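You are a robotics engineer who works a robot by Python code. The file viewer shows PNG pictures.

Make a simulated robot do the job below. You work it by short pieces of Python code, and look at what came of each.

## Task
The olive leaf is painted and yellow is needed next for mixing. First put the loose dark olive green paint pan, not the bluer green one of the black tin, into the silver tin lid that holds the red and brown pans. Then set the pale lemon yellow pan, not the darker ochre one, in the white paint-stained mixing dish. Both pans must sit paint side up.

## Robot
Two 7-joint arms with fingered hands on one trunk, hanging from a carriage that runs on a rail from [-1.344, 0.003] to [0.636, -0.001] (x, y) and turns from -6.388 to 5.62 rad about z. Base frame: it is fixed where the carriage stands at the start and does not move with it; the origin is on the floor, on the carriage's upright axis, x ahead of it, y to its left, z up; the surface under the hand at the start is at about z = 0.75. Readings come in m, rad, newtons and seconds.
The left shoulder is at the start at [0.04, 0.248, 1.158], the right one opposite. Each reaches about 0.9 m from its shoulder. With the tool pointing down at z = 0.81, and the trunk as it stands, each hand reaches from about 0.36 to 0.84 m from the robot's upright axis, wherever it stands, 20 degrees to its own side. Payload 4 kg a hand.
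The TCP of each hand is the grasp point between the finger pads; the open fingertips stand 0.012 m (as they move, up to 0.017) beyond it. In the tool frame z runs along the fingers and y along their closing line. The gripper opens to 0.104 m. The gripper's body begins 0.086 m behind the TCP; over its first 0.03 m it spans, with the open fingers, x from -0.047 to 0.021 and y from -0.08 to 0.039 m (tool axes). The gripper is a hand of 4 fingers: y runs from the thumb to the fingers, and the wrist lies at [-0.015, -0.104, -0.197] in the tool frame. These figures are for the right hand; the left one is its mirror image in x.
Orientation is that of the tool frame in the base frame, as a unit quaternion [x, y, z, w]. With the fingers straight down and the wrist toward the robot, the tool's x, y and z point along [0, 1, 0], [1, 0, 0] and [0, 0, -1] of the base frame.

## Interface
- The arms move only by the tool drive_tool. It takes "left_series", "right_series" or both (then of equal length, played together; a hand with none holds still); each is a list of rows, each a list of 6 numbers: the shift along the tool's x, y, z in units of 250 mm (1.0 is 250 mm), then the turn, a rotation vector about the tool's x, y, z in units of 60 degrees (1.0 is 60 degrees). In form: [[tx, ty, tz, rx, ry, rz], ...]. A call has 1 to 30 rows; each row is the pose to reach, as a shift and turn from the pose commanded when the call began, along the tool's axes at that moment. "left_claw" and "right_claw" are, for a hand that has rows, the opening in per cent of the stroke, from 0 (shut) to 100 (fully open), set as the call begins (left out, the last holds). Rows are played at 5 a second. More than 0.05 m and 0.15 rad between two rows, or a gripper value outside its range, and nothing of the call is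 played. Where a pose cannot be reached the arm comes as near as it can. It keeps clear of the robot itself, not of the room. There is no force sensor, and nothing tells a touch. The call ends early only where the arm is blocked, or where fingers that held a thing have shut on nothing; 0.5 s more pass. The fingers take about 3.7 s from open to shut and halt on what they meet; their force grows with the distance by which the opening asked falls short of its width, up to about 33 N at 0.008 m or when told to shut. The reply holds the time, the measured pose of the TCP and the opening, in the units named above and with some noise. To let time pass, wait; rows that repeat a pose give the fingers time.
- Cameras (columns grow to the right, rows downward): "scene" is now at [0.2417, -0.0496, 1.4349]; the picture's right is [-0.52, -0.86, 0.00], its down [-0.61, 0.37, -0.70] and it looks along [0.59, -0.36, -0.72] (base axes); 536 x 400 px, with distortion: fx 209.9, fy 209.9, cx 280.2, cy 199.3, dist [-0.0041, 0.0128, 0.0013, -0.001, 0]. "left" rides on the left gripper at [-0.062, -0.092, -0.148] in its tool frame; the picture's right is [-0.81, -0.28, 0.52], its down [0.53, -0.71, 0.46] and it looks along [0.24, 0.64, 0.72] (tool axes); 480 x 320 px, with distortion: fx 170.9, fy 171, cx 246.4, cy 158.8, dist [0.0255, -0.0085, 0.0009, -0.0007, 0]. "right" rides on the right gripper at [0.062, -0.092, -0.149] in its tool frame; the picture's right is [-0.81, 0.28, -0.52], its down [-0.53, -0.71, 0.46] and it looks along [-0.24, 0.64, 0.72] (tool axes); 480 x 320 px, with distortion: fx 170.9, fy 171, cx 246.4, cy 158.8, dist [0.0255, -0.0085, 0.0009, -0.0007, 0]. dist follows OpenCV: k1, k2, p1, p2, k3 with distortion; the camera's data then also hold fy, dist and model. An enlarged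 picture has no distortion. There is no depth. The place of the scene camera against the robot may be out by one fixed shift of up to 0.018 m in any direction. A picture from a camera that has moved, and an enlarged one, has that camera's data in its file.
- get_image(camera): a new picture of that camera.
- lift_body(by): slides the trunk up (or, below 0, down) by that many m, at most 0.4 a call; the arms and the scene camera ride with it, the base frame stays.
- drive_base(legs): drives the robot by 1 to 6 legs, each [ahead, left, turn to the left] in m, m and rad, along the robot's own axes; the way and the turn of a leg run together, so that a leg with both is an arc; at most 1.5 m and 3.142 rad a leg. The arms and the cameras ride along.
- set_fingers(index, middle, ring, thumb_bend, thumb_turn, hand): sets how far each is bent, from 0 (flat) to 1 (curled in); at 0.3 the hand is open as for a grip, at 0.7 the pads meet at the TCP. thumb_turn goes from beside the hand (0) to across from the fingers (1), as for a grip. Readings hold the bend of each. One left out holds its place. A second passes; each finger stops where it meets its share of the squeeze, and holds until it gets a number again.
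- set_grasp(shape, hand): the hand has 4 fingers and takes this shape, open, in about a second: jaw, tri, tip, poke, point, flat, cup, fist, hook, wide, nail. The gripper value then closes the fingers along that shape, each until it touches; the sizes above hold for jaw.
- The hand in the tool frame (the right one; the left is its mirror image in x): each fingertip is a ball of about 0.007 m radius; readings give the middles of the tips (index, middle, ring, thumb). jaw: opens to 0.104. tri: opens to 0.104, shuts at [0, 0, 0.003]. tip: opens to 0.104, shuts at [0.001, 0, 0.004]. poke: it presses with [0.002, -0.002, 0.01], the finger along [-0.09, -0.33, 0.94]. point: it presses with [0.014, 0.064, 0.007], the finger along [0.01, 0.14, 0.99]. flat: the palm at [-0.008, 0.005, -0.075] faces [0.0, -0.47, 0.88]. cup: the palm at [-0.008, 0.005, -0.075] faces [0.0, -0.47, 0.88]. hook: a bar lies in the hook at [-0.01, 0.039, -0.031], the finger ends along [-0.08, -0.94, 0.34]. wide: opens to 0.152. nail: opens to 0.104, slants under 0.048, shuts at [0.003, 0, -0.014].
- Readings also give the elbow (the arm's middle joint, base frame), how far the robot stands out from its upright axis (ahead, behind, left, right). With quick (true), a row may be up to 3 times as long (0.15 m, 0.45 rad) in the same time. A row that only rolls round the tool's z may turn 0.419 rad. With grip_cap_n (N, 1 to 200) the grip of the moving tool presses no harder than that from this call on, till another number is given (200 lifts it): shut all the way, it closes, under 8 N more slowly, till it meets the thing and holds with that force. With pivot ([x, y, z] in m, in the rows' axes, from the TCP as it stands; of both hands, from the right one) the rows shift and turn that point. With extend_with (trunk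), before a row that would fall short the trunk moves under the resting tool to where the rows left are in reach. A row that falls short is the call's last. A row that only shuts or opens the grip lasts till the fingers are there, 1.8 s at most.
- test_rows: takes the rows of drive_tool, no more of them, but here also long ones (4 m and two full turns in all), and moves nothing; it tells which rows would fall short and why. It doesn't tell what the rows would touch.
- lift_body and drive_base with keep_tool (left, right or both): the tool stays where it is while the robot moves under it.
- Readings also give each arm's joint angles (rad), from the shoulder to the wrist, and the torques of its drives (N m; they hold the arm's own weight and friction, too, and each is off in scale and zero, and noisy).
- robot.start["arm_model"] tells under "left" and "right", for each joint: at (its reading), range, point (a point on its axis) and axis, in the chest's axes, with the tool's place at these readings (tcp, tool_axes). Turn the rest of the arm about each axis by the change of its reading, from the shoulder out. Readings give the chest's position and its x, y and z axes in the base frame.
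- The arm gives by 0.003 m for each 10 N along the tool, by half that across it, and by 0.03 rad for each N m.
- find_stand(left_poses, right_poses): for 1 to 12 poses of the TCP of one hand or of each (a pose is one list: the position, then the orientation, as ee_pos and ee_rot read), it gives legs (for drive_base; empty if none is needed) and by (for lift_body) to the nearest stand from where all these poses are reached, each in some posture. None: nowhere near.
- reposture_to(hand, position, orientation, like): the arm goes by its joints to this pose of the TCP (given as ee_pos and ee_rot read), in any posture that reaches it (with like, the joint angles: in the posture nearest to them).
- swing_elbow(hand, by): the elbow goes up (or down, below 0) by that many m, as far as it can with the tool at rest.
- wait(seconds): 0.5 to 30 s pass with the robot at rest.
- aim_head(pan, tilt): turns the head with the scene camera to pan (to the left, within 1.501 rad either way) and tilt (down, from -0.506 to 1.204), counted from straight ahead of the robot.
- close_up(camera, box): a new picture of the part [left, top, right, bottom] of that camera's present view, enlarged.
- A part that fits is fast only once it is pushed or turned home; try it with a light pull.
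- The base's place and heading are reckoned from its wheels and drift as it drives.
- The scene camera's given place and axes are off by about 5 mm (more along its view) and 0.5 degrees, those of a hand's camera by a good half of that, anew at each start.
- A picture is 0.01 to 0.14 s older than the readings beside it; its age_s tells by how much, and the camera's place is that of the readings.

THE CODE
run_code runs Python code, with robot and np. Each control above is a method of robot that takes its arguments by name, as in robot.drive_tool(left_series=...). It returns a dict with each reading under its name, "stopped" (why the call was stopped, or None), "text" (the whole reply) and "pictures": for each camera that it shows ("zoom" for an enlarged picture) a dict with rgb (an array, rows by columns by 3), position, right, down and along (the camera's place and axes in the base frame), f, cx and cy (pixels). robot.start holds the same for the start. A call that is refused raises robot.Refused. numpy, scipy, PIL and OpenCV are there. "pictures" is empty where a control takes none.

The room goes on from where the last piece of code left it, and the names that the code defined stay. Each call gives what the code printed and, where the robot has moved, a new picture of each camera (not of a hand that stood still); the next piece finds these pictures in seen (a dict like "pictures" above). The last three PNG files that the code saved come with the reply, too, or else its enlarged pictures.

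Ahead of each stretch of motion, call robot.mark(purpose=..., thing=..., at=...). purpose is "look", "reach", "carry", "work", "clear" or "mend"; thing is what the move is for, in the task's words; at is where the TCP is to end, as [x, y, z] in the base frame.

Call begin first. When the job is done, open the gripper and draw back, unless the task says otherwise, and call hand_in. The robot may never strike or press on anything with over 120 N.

Request:
begin()

```text
The code runs in /workdir/runs/start0.
t: 0.0
left_ee_pos: [0.4925, -0.0183, 0.9753]
left_ee_rot: [0.707, 0.707, 0.0, -0.001]
left_gripper_width: 0.1038
left_shape: jaw
left_bend: [0.3, 0.3, 0.3, 0.3, 0.97]
left_fingertips: [[-0.0062, 0.0583, 0.0027], [0.0112, 0.0589, 0.0036], [0.0286, 0.0603, 0.0001], [-0.0001, -0.0593, 0.0017]]
left_joint angles: [0.595, -0.166, -0.634, 1.953, -0.18, -2.004, 0.559]
left_joint torques: [9.82, -4.22, 2.44, 4.19, -0.03, 0.33, 0.05]
left_elbow: [0.2378, 0.1753, 0.9078]
right_ee_pos: [0.3499, -0.5314, 0.9492]
right_ee_rot: [0.707, 0.707, 0.0, 0.0]
right_gripper_width: 0.1037
right_shape: jaw
right_bend: [0.3, 0.3, 0.3, 0.3, 0.97]
right_fingertips: [[0.0057, 0.0576, 0.0025], [-0.0113, 0.0593, 0.0042], [-0.0272, 0.0591, -0.0004], [0.0, -0.0588, 0.002]]
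right_joint angles: [-0.625, 0.822, 1.025, 2.201, 1.215, -1.438, -0.04]
right_joint torques: [1.08, 11.45, 6.39, 3.12, 0.05, 0.76, -0.05]
right_elbow: [-0.0627, -0.5039, 0.9861]
trunk travel left (down, up): [-0.36, 0.403]
robot x, y, heading: [0.0007, 0.0006, -0.001]
stands out: [0.569, 0.138, 0.313, 0.6]
chest position: [-0.0003, -0.0001, 1.1577]
chest axes: [[1.0, 0.0, 0.0], [0.0, 1.0, 0.0], [0.0, 0.0, 1.0]]
head pan, tilt: [-0.545, 0.801]
at 0 s; pictures: scene, right, left
```

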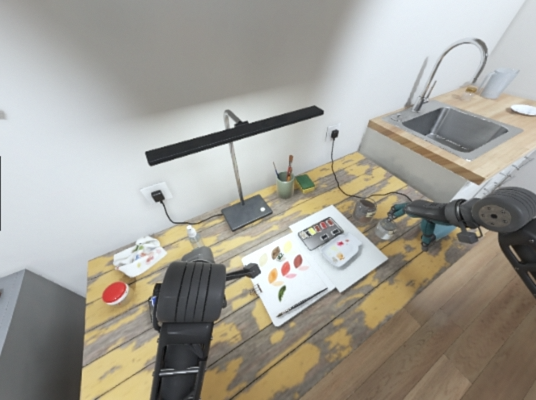

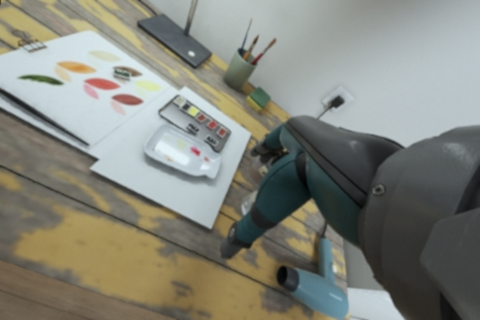

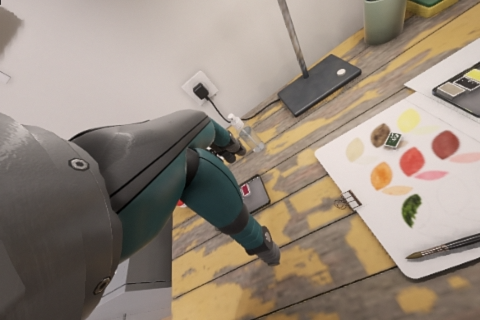

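```python
from PIL import Image
import cv2
print(robot.start.keys())
for k,p in robot.start['pictures'].items():
    print(k,{a:(b if a!='rgb' else b.shape) for a,b in p.items()})
def save(p,name):
    Image.fromarray(np.asarray(p['rgb']).astype(np.uint8)).save(name)
def zoom(cam,box,name=None):
    r=robot.close_up(camera=cam,box=box)
    p=r['pictures']['zoom']
    if name: save(p,name)
    return p
z1=zoom('scene',[230,195,400,325],'z1.png')
z2=zoom('scene',[90,210,250,330],'z2.png')
z3=zoom('left',[340,60,480,200],'z3.png')
print({a:(b if a!='rgb' else b.shape) for a,b in z1.items()})
```

```text
dict_keys(['stopped', 'text', 't', 'left_ee_pos', 'left_ee_rot', 'left_gripper_width', 'left_shape', 'left_bend', 'left_fingertips', 'left_joint angles', 'left_joint torques', 'left_elbow', 'right_ee_pos', 'right_ee_rot', 'right_gripper_width', 'right_shape', 'right_bend', 'right_fingertips', 'right_joint angles', 'right_joint torques', 'right_elbow', 'trunk travel left (down, up)', 'robot x, y, heading', 'stands out', 'chest position', 'chest axes', 'head pan, tilt', 'pictures', 'arm_model'])
scene {'position': array([ 0.2417, -0.0496,  1.4349]), 'right': array([-0.5183, -0.8552,  0.    ]), 'down': array([-0.6146,  0.3725, -0.6954]), 'along': array([ 0.5947, -0.3604, -0.7186]), 'f': 209.9, 'cx': 280.2, 'cy': 199.3, 'fy': 209.9, 'dist': array([-0.0041,  0.0128,  0.0013, -0.001 ,  0.    ]), 'model': 'radial', 'age_s': 0.043, 'rgb': (400, 536, 3)}
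right {'position': array([ 0.258 , -0.4694,  1.0983]), 'right': array([ 0.276 , -0.8092,  0.5185]), 'down': array([-0.7133, -0.534 , -0.4538]), 'along': array([ 0.6443, -0.2446, -0.7247]), 'f': 170.9, 'cx': 246.4, 'cy': 158.8, 'fy': 171.0, 'dist': array([ 0.0255, -0.0085,  0.0009, -0.0007,  0.    ]), 'model': 'radial', 'age_s': 0.027, 'rgb': (320, 480, 3)}
left {'position': array([ 0.4013, -0.081 ,  1.1261]), 'right': array([-0.2751, -0.8097, -0.5184]), 'down': array([-0.712,  0.534, -0.456]), 'along': array([ 0.646 ,  0.2436, -0.7234]), 'f': 170.9, 'cx': 246.4, 'cy': 158.8, 'fy': 171.0, 'dist': array([ 0.0255, -0.0085,  0.0009, -0.0007,  0.    ]), 'model': 'radial', 'age_s': 0.027, 'rgb': (320, 480, 3)}
{'position': array([ 0.2417, -0.0496,  1.4349]), 'right': array([-0.5183, -0.8552,  0.    ]), 'down': array([-0.6146,  0.3725, -0.6954]), 'along': array([ 0.5947, -0.3604, -0.7186]), 'f': 639.8, 'cx': 161.4, 'cy': 13.1, 'age_s': 0.043, 'rgb': (396, 536, 3)}
at 0 s; pictures: z1.png, z2.png, z3.png
```

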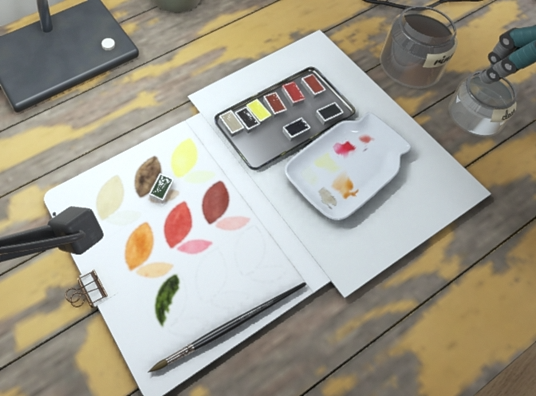

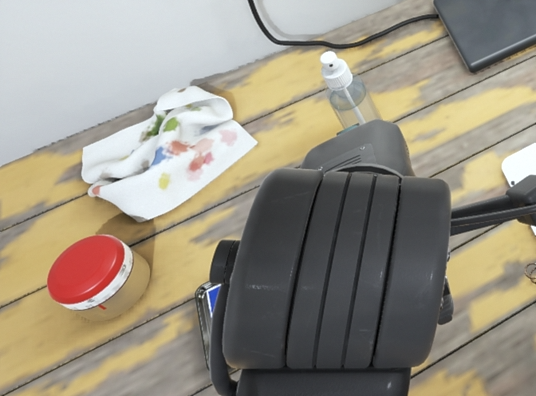

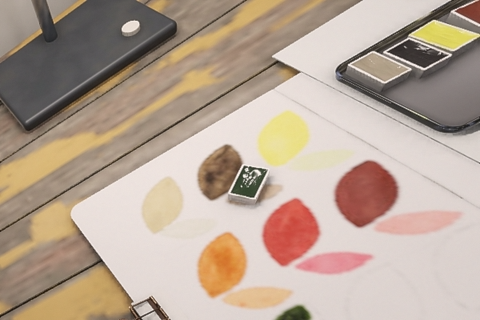

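```python
z1=zoom('scene',[293,210,373,270],'z1.png')
z2=zoom('left',[200,150,300,230],'z2.png')
z3=zoom('right',[135,85,245,190],'z3.png')
```

```text
at 0 s; pictures: z1.png, z2.png, z3.png
```

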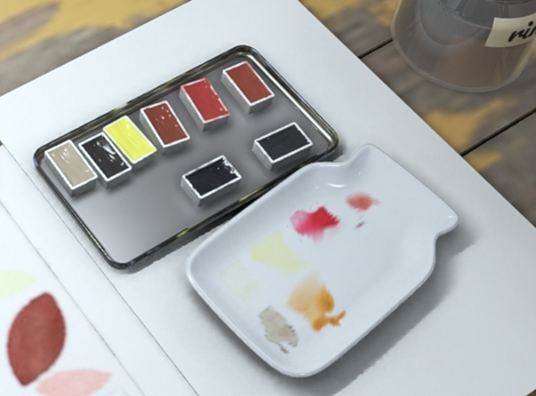

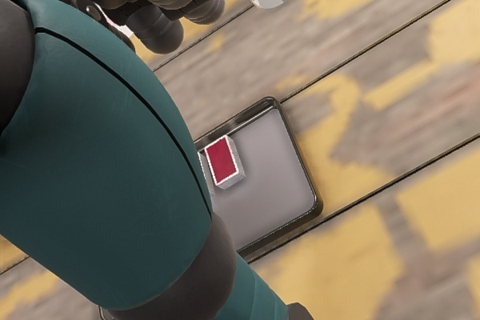

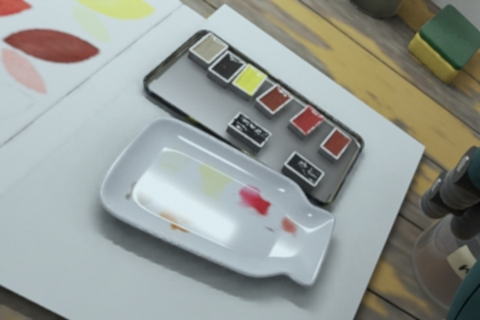

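```python
def ray(p,u,v):
    x=(u-p['cx'])/p['f']; y=(v-p['cy'])/p.get('fy',p['f'])
    if 'dist' in p and p['dist'] is not None:
        K=np.array([[p['f'],0,p['cx']],[0,p.get('fy',p['f']),p['cy']],[0,0,1]])
        x,y=cv2.undistortPoints(np.array([[[u,v]]],float),K,np.array(p['dist'],float))[0,0]
    d=np.array(p['right'])*x+np.array(p['down'])*y+np.array(p['along'])
    return np.array(p['position']),d/np.linalg.norm(d)
def onz(p,u,v,z):
    o,d=ray(p,u,v); return o+d*(z-o[2])/d[2]
def tri(*obs):
    A=np.zeros((3,3));b=np.zeros(3);R=[]
    for p,u,v in obs:
        o,d=ray(p,u,v);M=np.eye(3)-np.outer(d,d);A+=M;b+=M@o;R.append((o,M))
    x=np.linalg.solve(A,b)
    return x,[float(np.linalg.norm(M@(x-o))) for o,M in R]
def proj(p,X):
    d=np.array(X)-p['position']; z=d@p['along']; x=d@p['right']/z;y=d@p['down']/z
    if 'dist' in p and p['dist'] is not None:
        k1,k2,p1,p2,k3=p['dist'];r2=x*x+y*y;s=1+k1*r2+k2*r2*r2
        x,y=x*s+2*p1*x*y+p2*(r2+2*x*x),y*s+p1*(r2+2*y*y)+2*p2*x*y
    return np.array([p['cx']+p['f']*x,p['cy']+p.get('fy',p['f'])*y])
def big(p,name,s=2):
    im=Image.fromarray(np.asarray(p['rgb']).astype(np.uint8)); im=im.resize((im.width*s,im.height*s),Image.BICUBIC); im.save(name)
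gs=zoom('scene',[262,240,302,270]);big(gs,'z1.png')
gl=zoom('left',[370,125,418,157]);big(gl,'z2.png')
gr=zoom('right',[98,58,146,90]);big(gr,'z3.png')
for p in (gs,gl,gr): print({a:(b if a!='rgb' else b.shape) for a,b in p.items()})
print(robot.start['arm_model'])
```

```text
{'position': array([ 0.2417, -0.0496,  1.4349]), 'right': array([-0.5183, -0.8552,  0.    ]), 'down': array([-0.6146,  0.3725, -0.6954]), 'along': array([ 0.5947, -0.3604, -0.7186]), 'f': 2767.0, 'cx': 244.0, 'cy': -536.1, 'age_s': 0.043, 'rgb': (396, 536, 3)}
{'position': array([ 0.4013, -0.081 ,  1.1261]), 'right': array([-0.2751, -0.8097, -0.5184]), 'down': array([-0.712,  0.534, -0.456]), 'along': array([ 0.646 ,  0.2436, -0.7234]), 'f': 1728.7, 'cx': -1234.8, 'cy': 338.9, 'age_s': 0.027, 'rgb': (320, 480, 3)}
{'position': array([ 0.258 , -0.4694,  1.0983]), 'right': array([ 0.276 , -0.8092,  0.5185]), 'down': array([-0.7133, -0.534 , -0.4538]), 'along': array([ 0.6443, -0.2446, -0.7247]), 'f': 1719.8, 'cx': 1472.6, 'cy': 1001.8, 'age_s': 0.027, 'rgb': (320, 480, 3)}
{'left': {'at': [0.59446, -0.16493, -0.63373, 1.95372, -0.18012, -2.00416, 0.55781], 'range': [[-1.15192, 2.96706], [-0.40143, 2.56563], [-2.56563, 2.56563], [0.03491, 2.51327], [-2.86234, 2.86234], [-2.00713, 2.00713], [-3.00197, 3.00197]], 'point': [[0.04, 0.1765, 0.0], [0.04, 0.2483, 0.0], [0.0938, 0.2323, -0.0795], [0.2381, 0.177, -0.2488], [0.3017, 0.1116, -0.1762], [0.3883, -0.0033, 0.0147], [0.4214, -0.0033, -0.0292]], 'axis': [[0.0, -1.0, 0.0], [0.8285, 0.0, 0.56], [-0.5524, 0.1642, 0.8173], [-0.5647, -0.7949, -0.2219], [-0.3624, 0.4804, -0.7986], [-0.4227, -0.8484, -0.3186], [-0.6017, -0.0001, 0.7987]], 'slides': [False, False, False, False, False, False, False], 'tcp': [0.4927, -0.0182, -0.1825], 'tool_axes': [[-0.0001,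 1.0, 0.0001], [1.0, 0.0001, -0.0001], [-0.0001, 0.0001, -1.0]]}, 'right': {'at': [-0.62448, 0.8217, 1.02538, 2.20051, 1.21423, -1.43867, -0.04084], 'range': [[-1.15192, 2.96706], [-0.40143, 2.56563], [-2.56563, 2.56563], [0.03491, 2.51327], [-2.86234, 2.86234], [-2.00713, 2.00713], [-3.00197, 3.00197]], 'point': [[0.04, -0.1765, 0.0], [0.04, -0.2483, 0.0], [0.0012, -0.3195, -0.0538], [-0.065, -0.5038, -0.173], [0.0373, -0.5369, -0.1278], [0.2453, -0.5463, -0.0105], [0.2784, -0.5463, -0.0544]], 'axis': [[0.0, -1.0, 0.0], [-0.8113, 0.0, 0.5847], [-0.3982, -0.7323, -0.5525], [-0.4714, -0.3533, 0.808], [0.8704, -0.0392, 0.4907], [-0.0318, -0.9992, -0.0234], [0.6016, -0.0005, -0.7988]], 'slides': [False, False, False, False, False, False, False], 'tcp': [0.3497, -0.5315, -0.2078], 'tool_axes': [[-0.0008, 1.0, -0.0012], [1.0, 0.0008, -0.0003], [-0.0003, -0.0012, -1.0]]}}
at 0 s; pictures: z1.png, z2.png, z3.png
```

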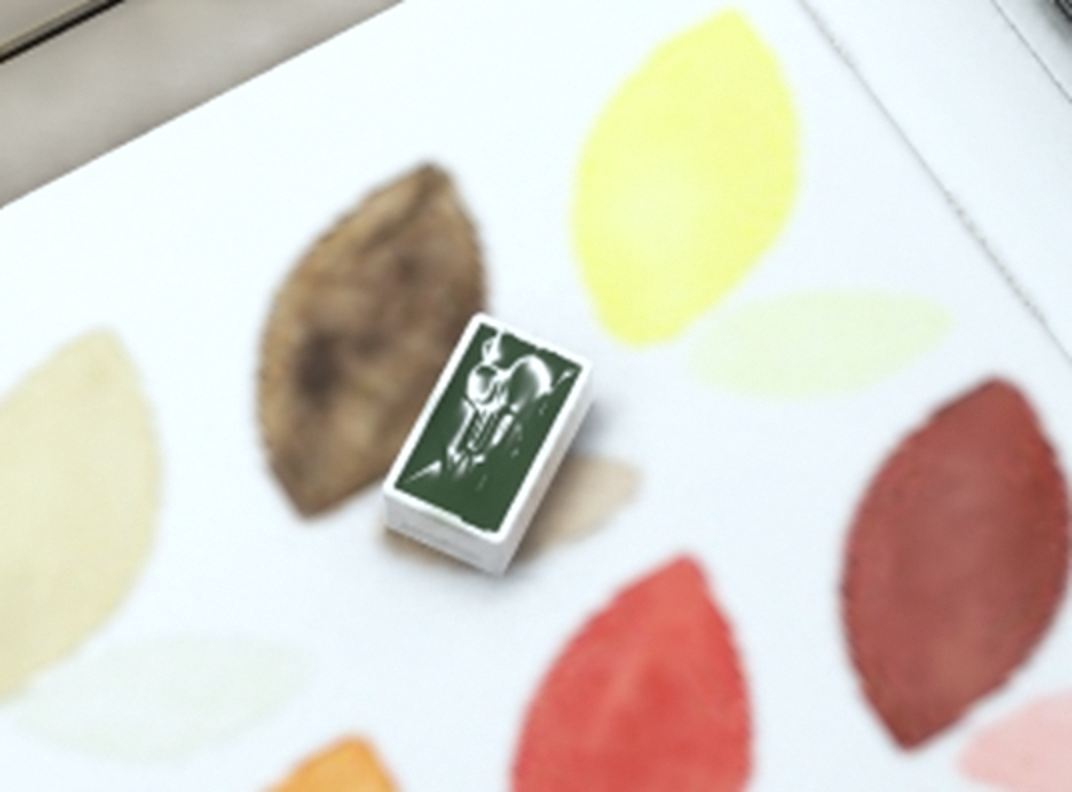

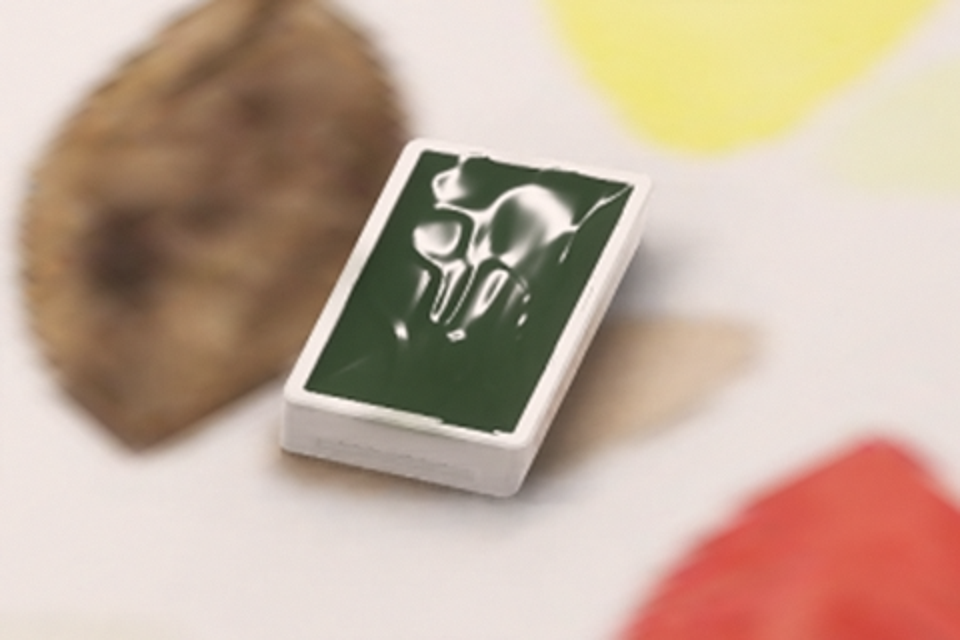

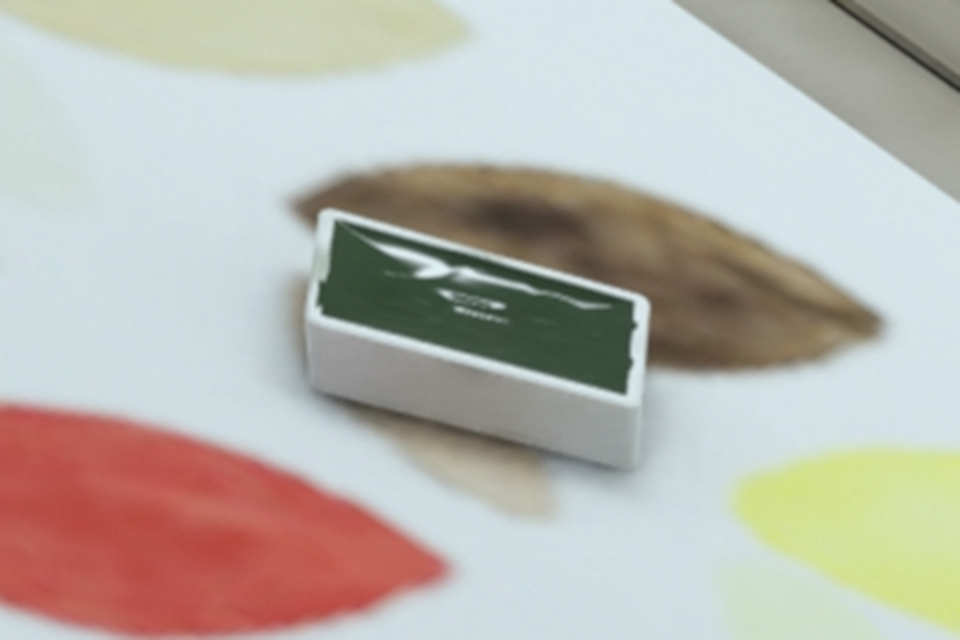

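```python
np.set_printoptions(precision=4,suppress=True)
def h(uv): return ((uv[0]+.5)/2-.5,(uv[1]+.5)/2-.5)
S=[(383,492),(502,542),(594,363),(478,311),(499,575)]
L=[(283,397),(524,447),(654,176),(412,136),(513,497)]
Rr=[(322,207),(305,320),(641,408),(650,298),(310,388)]
for s,l,r in zip(S,L,Rr):
    print('LR',tri((gl,*h(l)),(gr,*h(r))),'\n  all',tri((gs,*h(s)),(gl,*h(l)),(gr,*h(r))))
ls=zoom('scene',[294,212,350,254]);big(ls,'z1.png')
ll=zoom('left',[424,60,480,116]);big(ll,'z2.png')
lr=zoom('right',[152,88,242,158]);big(lr,'z3.png')
```

```text
LR (array([ 0.5594, -0.2258,  0.7682]), [0.00010030122469414583, 0.00010030122469432833]) 
  all (array([ 0.5585, -0.2252,  0.7675]), [0.0025079142128008824, 0.0011637841499469244, 0.0013505046295001018])
LR (array([ 0.5442, -0.2356,  0.7683]), [0.0001605606631138537, 0.00016056066311395716]) 
  all (array([ 0.5436, -0.2349,  0.7676]), [0.002145650359897958, 0.0009910790885333074, 0.001204754722870259])
LR (array([ 0.5605, -0.2606,  0.7685]), [2.705454920790536e-05, 2.7054549207955453e-05]) 
  all (array([ 0.5599, -0.2597,  0.7676]), [0.0027365315864475207, 0.0014532558529330177, 0.0013457439252646034])
LR (array([ 0.5756, -0.2508,  0.7685]), [9.444281993117946e-05, 9.444281993108879e-05]) 
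  all (array([ 0.5748, -0.2501,  0.7677]), [0.0026585490144255845, 0.0014495276363329184, 0.0012259708081749372])
LR (array([ 0.5443, -0.2356,  0.7591]), [0.00024459528538337596, 0.0002445952853832781]) 
  all (array([ 0.5439, -0.2349,  0.7583]), [0.0021682367278986043, 0.0010057888236618536, 0.001272418774076718])
at 0 s; pictures: z1.png, z2.png, z3.png
```

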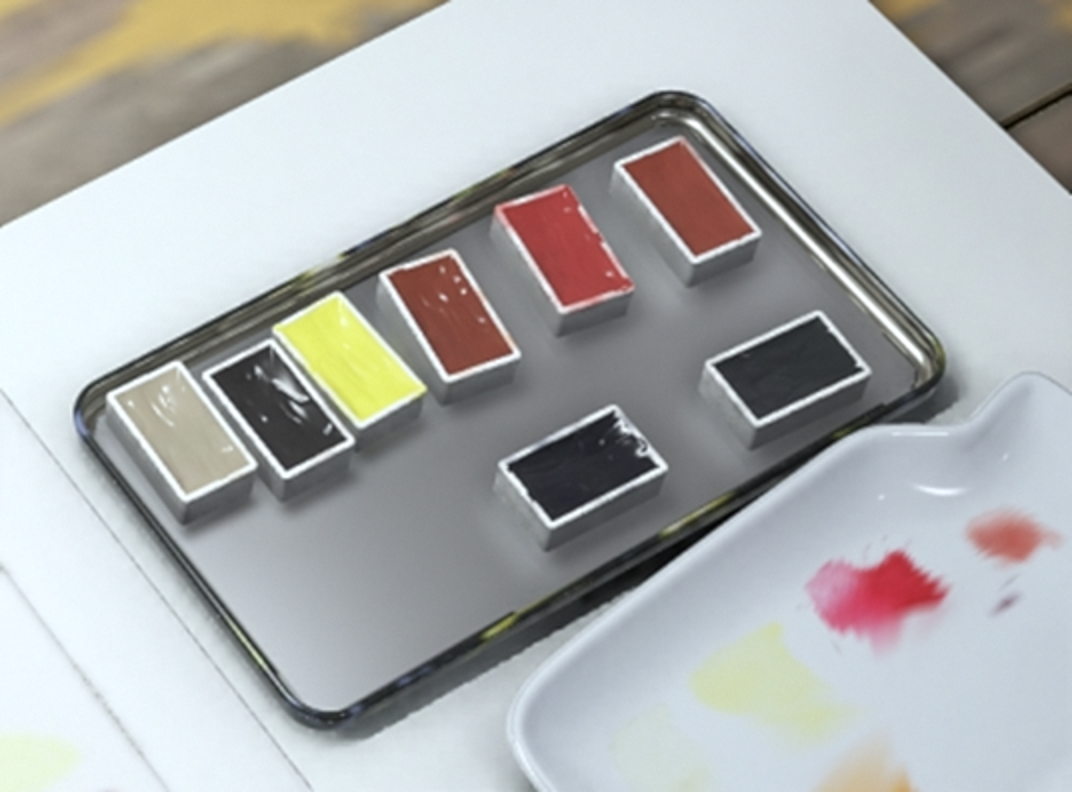

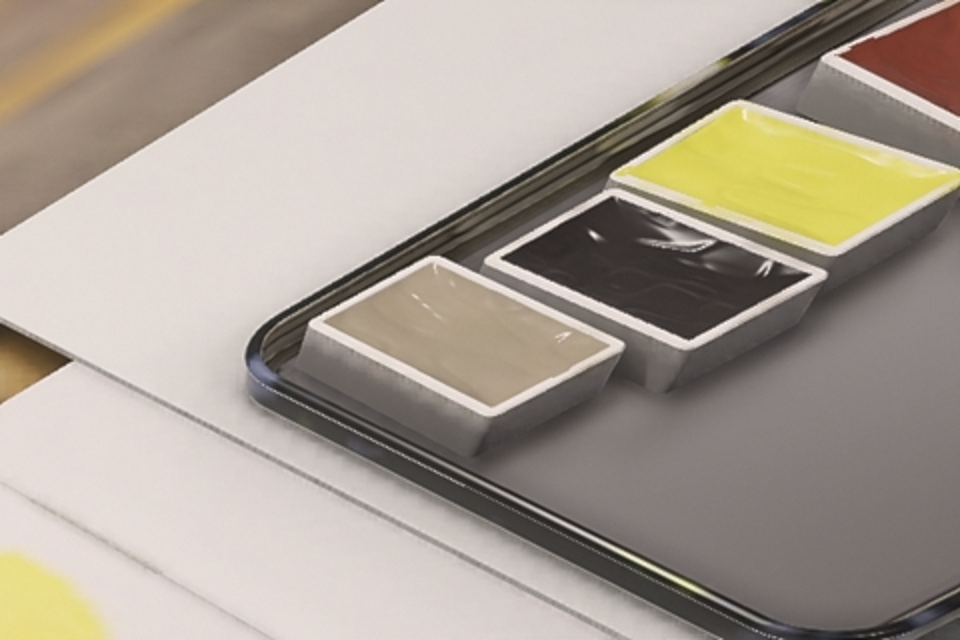

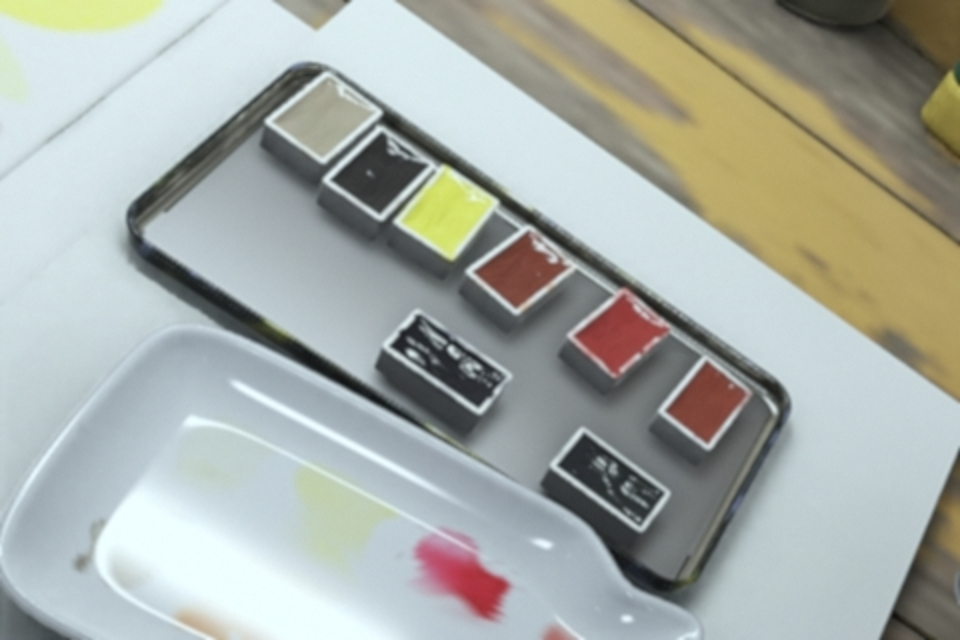

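```python
S=[(272,331),(336,291),(428,389),(361,429),(106,397),(177,361),(257,464),(185,503),(284,480),(355,440),(181,524)]
L=[(608,178),(738,98),(968,175),(835,257),(307,324),(436,255),(627,345),(490,417),(684,350),(828,274),(476,457)]
Rr=[(443,164),(500,201),(451,262),(393,221),(327,71),(384,111),(324,165),(264,121),(381,221),(437,166),(320,184)]
for s,l,r in zip(S,L,Rr):
    X,e=tri((ll,*h(l)),(lr,*h(r)))
    print('LR',X,round(e[0],4),' scene at z',onz(ls,*h(s),X[2])-X)
def ortho(p,x0,x1,y0,y1,z,res=0.0002,off=np.zeros(3),grid=0.01,name=None):
    xs=np.arange(x1,x0,-res); ys=np.arange(y1,y0,-res)
    Y,X=np.meshgrid(ys,xs)
    D=np.stack([X,Y,np.full_like(X,z)],-1)+off-p['position']
    zz=D@p['along'];u=p['cx']+p['f']*(D@p['right'])/zz;v=p['cy']+p['f']*(D@p['down'])/zz
    im=cv2.remap(np.asarray(p['rgb']).astype(np.uint8),u.astype(np.float32),v.astype(np.float32),cv2.INTER_CUBIC)
    ov=im.copy()
    for x in np.arange(np.ceil(x0/grid)*grid,x1,grid):
        r=int(round((x1-x)/res));cv2.line(ov,(0,r),(im.shape[1],r),(0,160,255),1);
    for y in np.arange(np.ceil(y0/grid)*grid,y1,grid):
        c=int(round((y1-y)/res));cv2.line(ov,(c,0),(c,im.shape[0]),(0,160,255),1)
    im=cv2.addWeighted(im,.7,ov,.3,0)
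    for x in np.arange(np.ceil(x0/grid)*grid,x1,grid):
        r=int(round((x1-x)/res));cv2.putText(im,'%.3f'%x,(0,r),0,.35,(255,0,0),1)
    for y in np.arange(np.ceil(y0/grid)*grid,y1,grid):
        c=int(round((y1-y)/res));cv2.putText(im,'%.3f'%y,(c-20,10),0,.35,(255,0,0),1)
    if name: Image.fromarray(im).save(name)
    return im
ds=zoom('scene',[312,228,372,273]);big(ds,'z2.png')
dr=zoom('right',[138,120,228,185]);big(dr,'z3.png')
ortho(ls,.48,.62,-.53,-.33,.763,name='z1.png');
```

```text
LR [ 0.5978 -0.3949  0.7736] 0.0006  scene at z [-0.0027  0.0061 -0.    ]
LR [ 0.598  -0.4127  0.7742] 0.0006  scene at z [-0.0019  0.0069  0.    ]
LR [ 0.5689 -0.4132  0.7734] 0.0008  scene at z [-0.0015  0.0059  0.    ]
LR [ 0.5682 -0.3954  0.774 ] 0.0003  scene at z [-0.0018  0.0059 -0.    ]
LR [ 0.603  -0.3564  0.7728] 0.0006  scene at z [-0.0032  0.0056  0.    ]
LR [ 0.6018 -0.3742  0.7734] 0.0004  scene at z [-0.0026  0.0062  0.    ]
LR [ 0.5725 -0.3731  0.7728] 0.0005  scene at z [-0.0015  0.0057  0.    ]
LR [ 0.5733 -0.3551  0.7729] 0.0004  scene at z [-0.0024  0.0054  0.    ]
LR [ 0.5766 -0.3893  0.7591] 0.0022  scene at z [-0.0047  0.013   0.    ]
LR [ 0.5722 -0.3941  0.7828] 0.0098  scene at z [-0.0117  0.0117  0.    ]
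LR [ 0.5829 -0.3687  0.7502] 0.0029  scene at z [-0.0044  0.0123  0.    ]
at 0 s; pictures: z2.png, z3.png, z1.png
```

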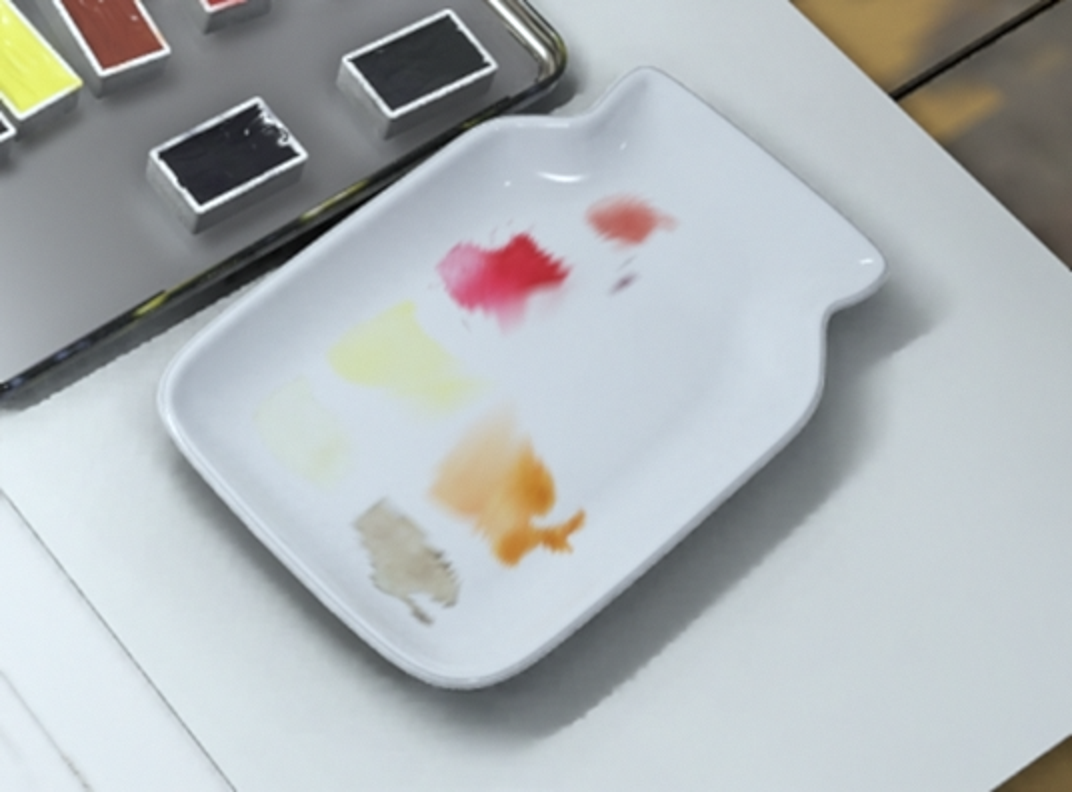

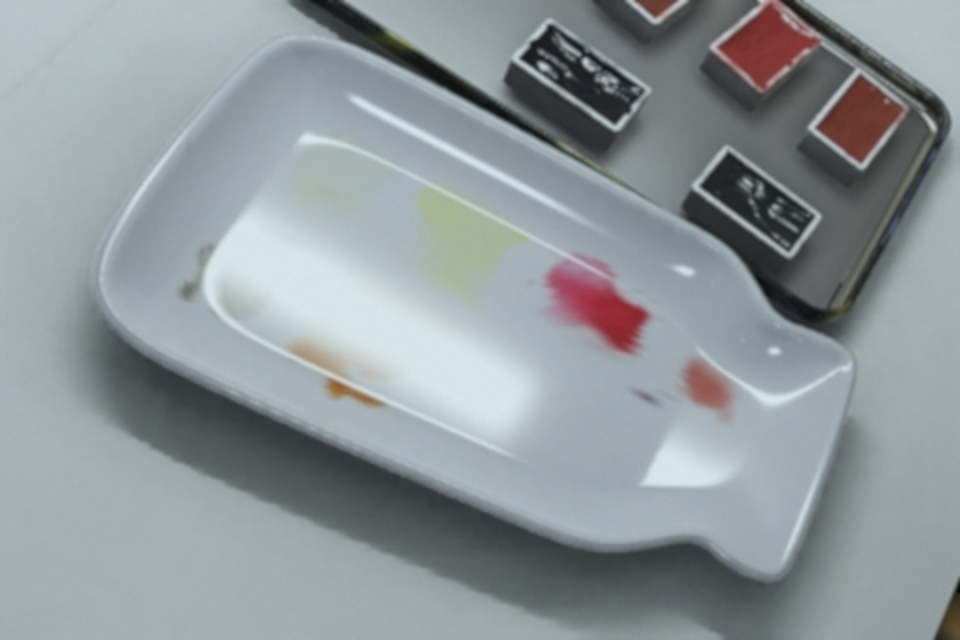

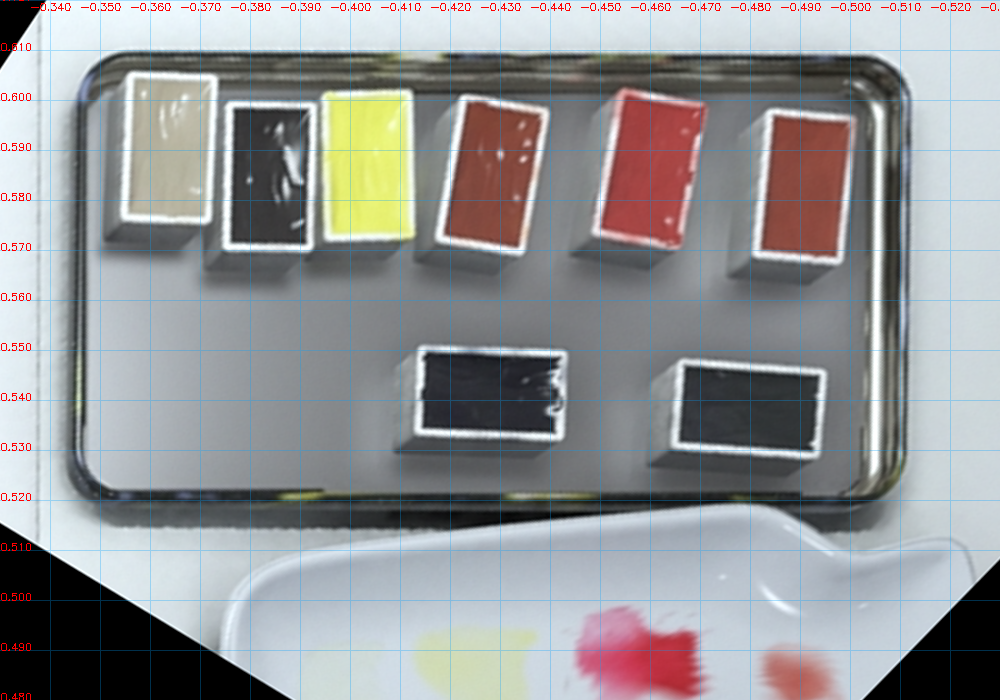

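```python
f1=zoom('right',[190,120,340,280]);big(f1,'z1.png')
f2=zoom('scene',[375,190,455,255]);big(f2,'z2.png')
f3=zoom('left',[190,110,310,280]);big(f3,'z3.png')
```

```text
at 0 s; pictures: z1.png, z2.png, z3.png
```

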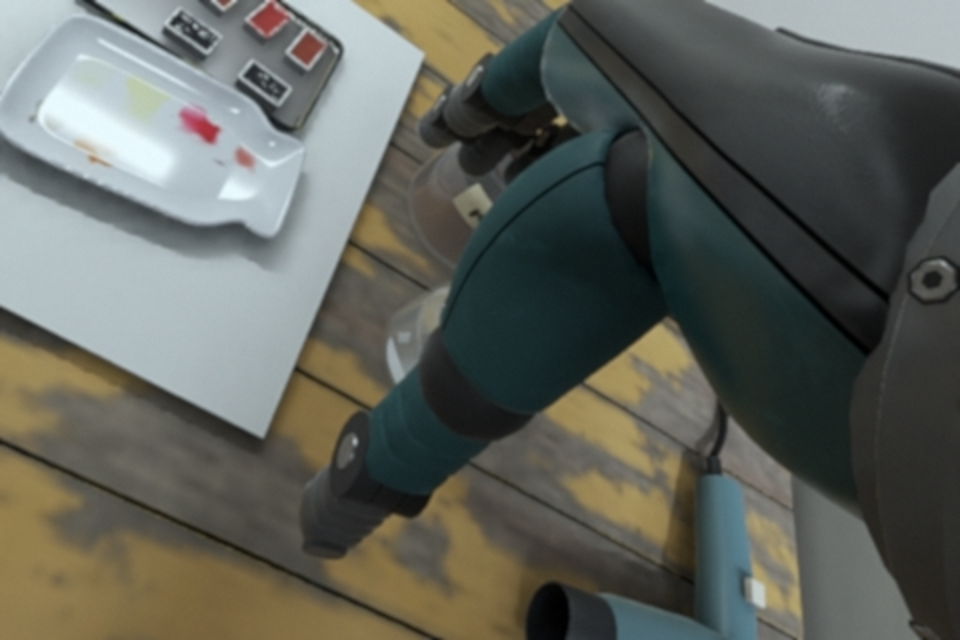

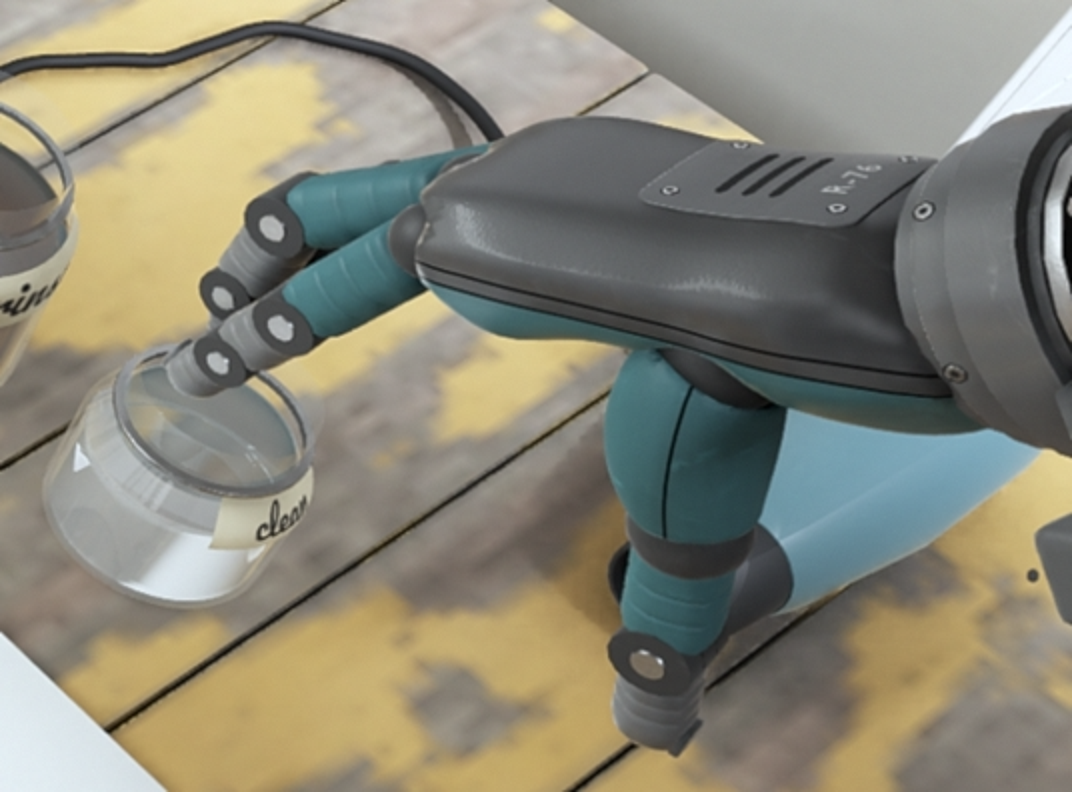

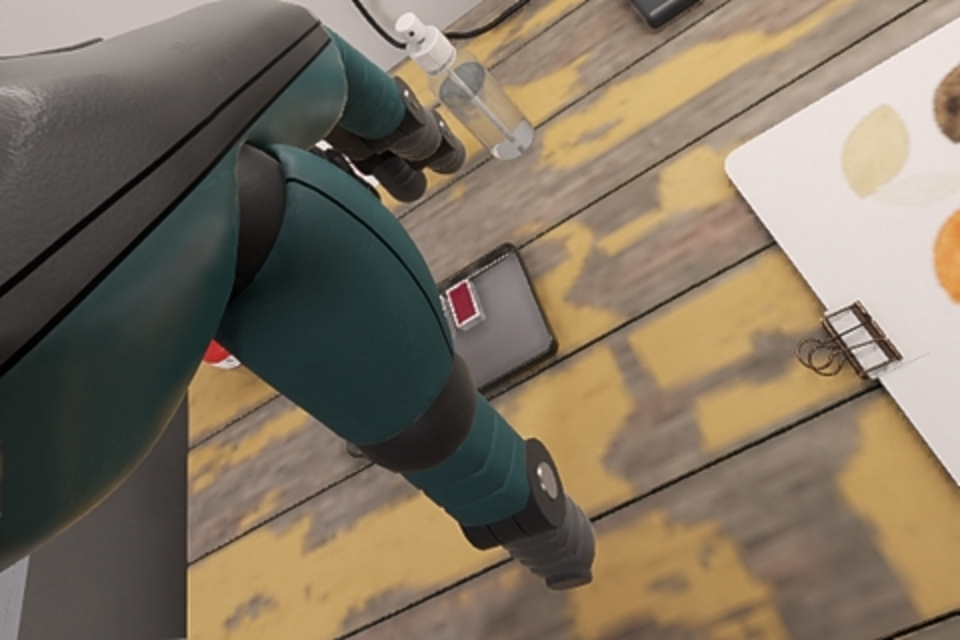

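```python
ys=zoom('scene',[295,222,327,246]);big(ys,'z1.png')
yr=zoom('right',[155,90,203,122]);big(yr,'z2.png')
yl=zoom('scene',[135,280,175,330]);big(yl,'z3.png')
```

```text
at 0 s; pictures: z1.png, z2.png, z3.png
```

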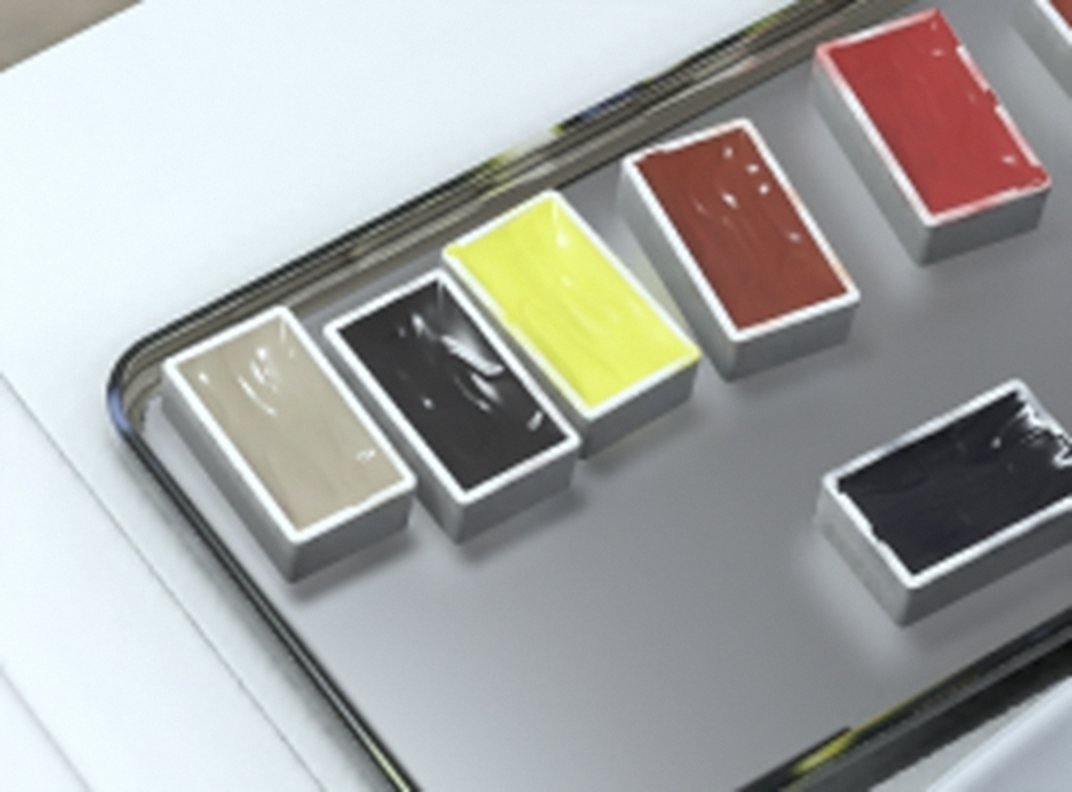

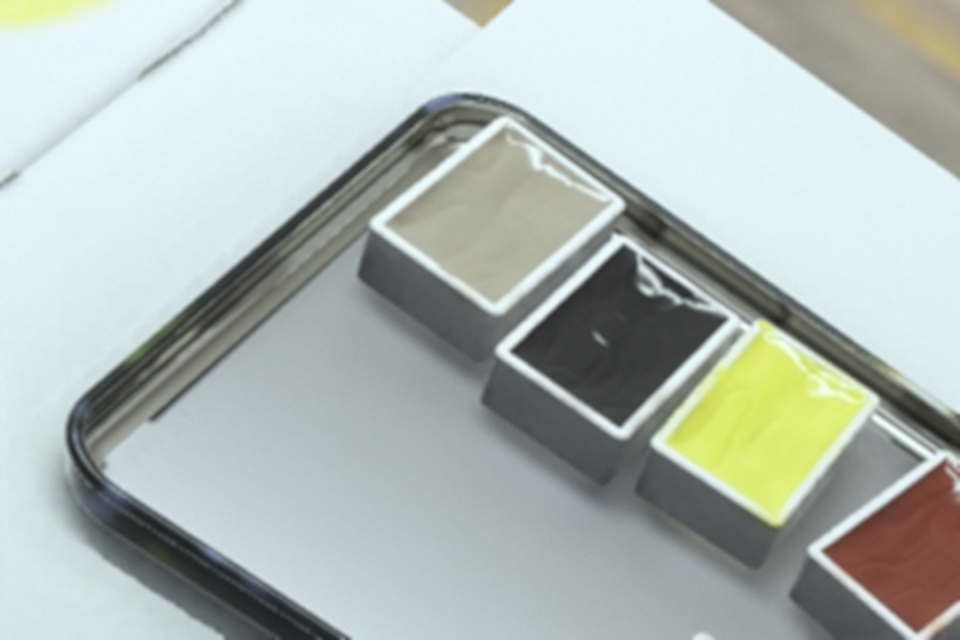

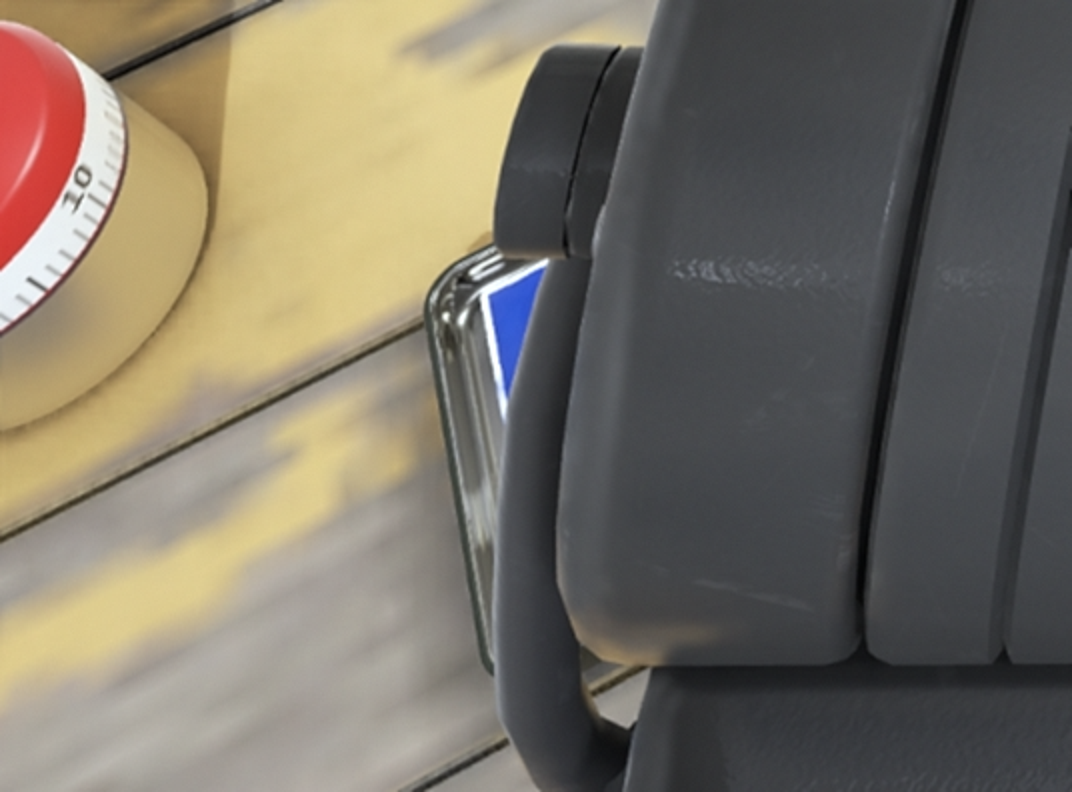

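```python
from scipy.spatial.transform import Rotation as Rot, Slerp
P0=robot.start['pictures']
print('left tin', onz(P0['left'],258,174,.757),onz(P0['left'],270,203,.757),onz(P0['scene'],149,298,.757),onz(P0['scene'],152,322,.757))
print('lamp base',onz(P0['scene'],243,205,.765),'jars',onz(P0['scene'],364,213,.75),onz(P0['scene'],384,232,.75))
print('dish', tri((ds,*h((625,283))),(dr,*h((648,397)))), tri((ds,*h((580,515))),(dr,*h((385,405)))),tri((ds,*h((260,98))),(dr,*h((652,92)))))
R0=np.array([[0,1,0],[1,0,0],[0,0,-1]],float).T
def Ryaw(deg): return Rot.from_euler('z',deg,degrees=True).as_matrix()@R0
def camat(pos,R):
    p=dict(P0['right']);Rs=Rot.from_quat(robot.start['right_ee_rot']).as_matrix()
    p['position']=pos+R@Rs.T@(P0['right']['position']-np.array(robot.start['right_ee_pos']))
    for k in('right','down','along'):p[k]=R@Rs.T@P0['right'][k]
    return p
for z in(.9,.85,.82):
    c=camat(np.array([.56,-.243,z]),Ryaw(33))
    print(z,[proj(c,X).round() for X in([.58,-.02,.755],[.58,.12,.755],[.68,.05,.755],[.45,.1,.755],[.58,-.4,.77])])
cmd={'p':np.array(robot.start['right_ee_pos']),'R':Rot.from_quat(robot.start['right_ee_rot']).as_matrix()}
def mkrows(poses):
    return [list(cmd['R'].T@(np.array(p)-cmd['p'])/.25)+list(Rot.from_matrix(cmd['R'].T@R).as_rotvec()/np.radians(60)) for p,R in poses]
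def bez(ctrl,R1,n,rot_span=(0,1)):
    from math import comb
    C=[cmd['p']]+[np.array(c,float) for c in ctrl];m=len(C)-1
    sl=Slerp([0,1],Rot.from_matrix([cmd['R'],R1]));out=[]
    for i in range(1,n+1):
        t=i/n;s=.6*(3*t*t-2*t**3)+.4*t
        p=sum(comb(m,k)*s**k*(1-s)**(m-k)*C[k] for k in range(m+1))
        a=np.clip((s-rot_span[0])/(rot_span[1]-rot_span[0]),0,1)
        out.append((p,sl(a).as_matrix()))
    return out
def show(r):
    print('stopped',r['stopped'],'t',r['t'])
    for k in('right_ee_pos','right_ee_rot','right_gripper_width','right_bend','right_fingertips','right_joint angles','right_joint torques','chest position'):print(' ',k,r.get(k))
def go(poses,claw=None,**kw):
    global last
    a=dict(right_series=[[float(v) for v in r] for r in mkrows(poses)],**kw)
    if claw is not None:a['right_claw']=claw
    last=robot.drive_tool(**a)
    if not last['stopped']: cmd['p'],cmd['R']=np.array(poses[-1][0],float),poses[-1][1]
    show(last);print('  cmd',cmd['p']);return last
print(robot.test_rows(right_series=mkrows([([.56,-.243,.85],Ryaw(33)),([.56,-.243,.76],Ryaw(33)),([.55,-.3,.82],Ryaw(15)),([.543,-.375,.765],Ryaw(0)),([.583,-.404,.8],Ryaw(0)),([.583,-.404,.765],Ryaw(0)),([.53,-.42,.82],Ryaw(0)),([.47,-.45,.765],Ryaw(0))]))['text'])
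```

```text
left tin [0.6618 0.0281 0.757 ] [0.573  0.0281 0.757 ] [0.6507 0.1747 0.757 ] [0.5755 0.1765 0.757 ]
lamp base [ 0.8502 -0.2302  0.765 ] jars [ 0.5532 -0.6575  0.75  ] [ 0.4425 -0.651   0.75  ]
dish (array([ 0.4755, -0.4812,  0.7609]), [0.00167354303303244, 0.001673543033032532]) (array([ 0.4409, -0.4363,  0.759 ]), [0.0016192581989688025, 0.0016192581989688004]) (array([ 0.5489, -0.4423,  0.7671]), [0.0016902910632569288, 0.0016902910632567876])
0.9 [array([153., 111.]), array([121.,  56.]), array([183.,  83.]), array([27., 59.]), array([264., 301.])]
0.85 [array([156.,  92.]), array([121.,  32.]), array([189.,  65.]), array([13., 26.]), array([286., 307.])]
0.82 [array([159.,  79.]), array([121.,  15.]), array([193.,  53.]), array([3., 2.]), array([303., 311.])]
every row is in reach
right fingertips at the last pose, as now bent (base frame): [[0.528, -0.444, 0.763], [0.529, -0.461, 0.762], [0.529, -0.478, 0.766], [0.411, -0.45, 0.764]]
at 0 s; pictures: scene
```

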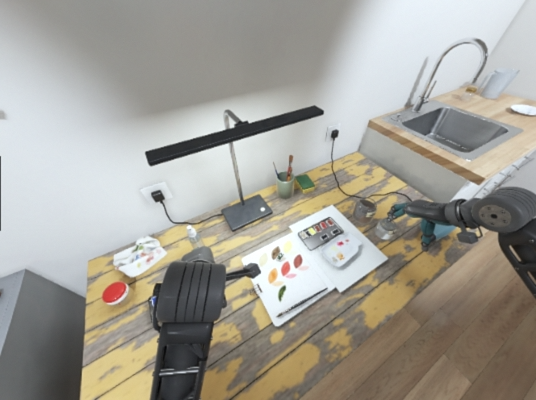

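```python
G=np.array([.5595,-.243,.7585])
robot.mark(purpose='reach',thing='loose dark olive green paint pan',at=[.56,-.245,.765])
r=robot.set_grasp(shape='nail',hand='right');show(r)
Rg=Ryaw(33)
tg=np.array([G[0],G[1],.805])-Rg@np.array([.003,0,0])
r=go(bez([[.45,-.38,.94],[tg[0],tg[1],.89],tg],Rg,16,(0,.85)),claw=31)
```

```text
stopped None t 0.9
  right_ee_pos [0.3499, -0.5314, 0.9492]
  right_ee_rot [0.707, 0.707, 0.0, 0.0]
  right_gripper_width 0.1032
  right_bend [0.31, 0.9, 0.92, 0.3, 0.97]
  right_fingertips [[0.0006, 0.0579, 0.0036], [-0.0098, -0.0041, -0.0427], [-0.0251, -0.0067, -0.0505], [0.0, -0.0588, 0.002]]
  right_joint angles [-0.625, 0.822, 1.026, 2.201, 1.215, -1.438, -0.04]
  right_joint torques [1.31, 11.72, 6.21, 3.13, 0.03, 0.67, -0.07]
  chest position [-0.0003, -0.0001, 1.1577]
stopped None t 4.9
  right_ee_pos [0.5623, -0.2433, 0.8049]
  right_ee_rot [0.476, 0.88, 0.0, -0.001]
  right_gripper_width 0.0336
  right_bend [0.7, 0.93, 0.95, 0.5, 1.0]
  right_fingertips [[0.0016, 0.024, -0.014], [-0.0091, -0.0035, -0.0471], [-0.0249, -0.0072, -0.0548], [0.0019, -0.024, -0.0152]]
  right_joint angles [-1.127, 2.349, 0.524, 1.78, 1.33, -0.208, 0.585]
  right_joint torques [14.45, 2.84, 6.57, -1.61, -0.1, 0.53, -0.01]
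  chest position [-0.0003, -0.0001, 1.1577]
  cmd [ 0.5611 -0.2455  0.805 ]
at 5 s; pictures: scene, right
```

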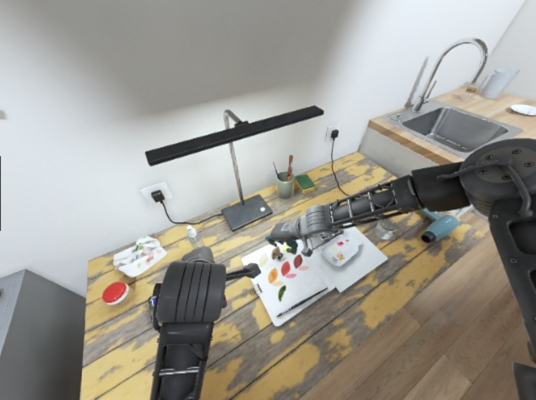

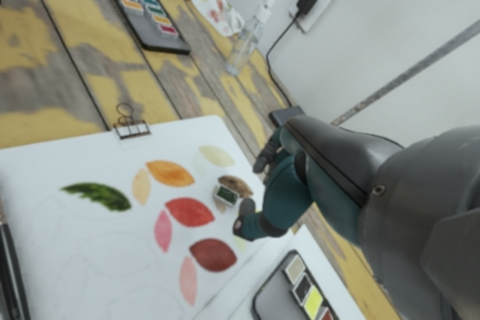

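```python
H1=dict(last)
t1=zoom('right',[105,0,195,60]);big(t1,'z1.png')
g2=zoom('right',[190,140,320,245]);big(g2,'z2.png')
g2l=zoom('left',[350,60,480,170]);big(g2l,'z3.png')
```

```text
at 5 s; pictures: z1.png, z2.png, z3.png
```

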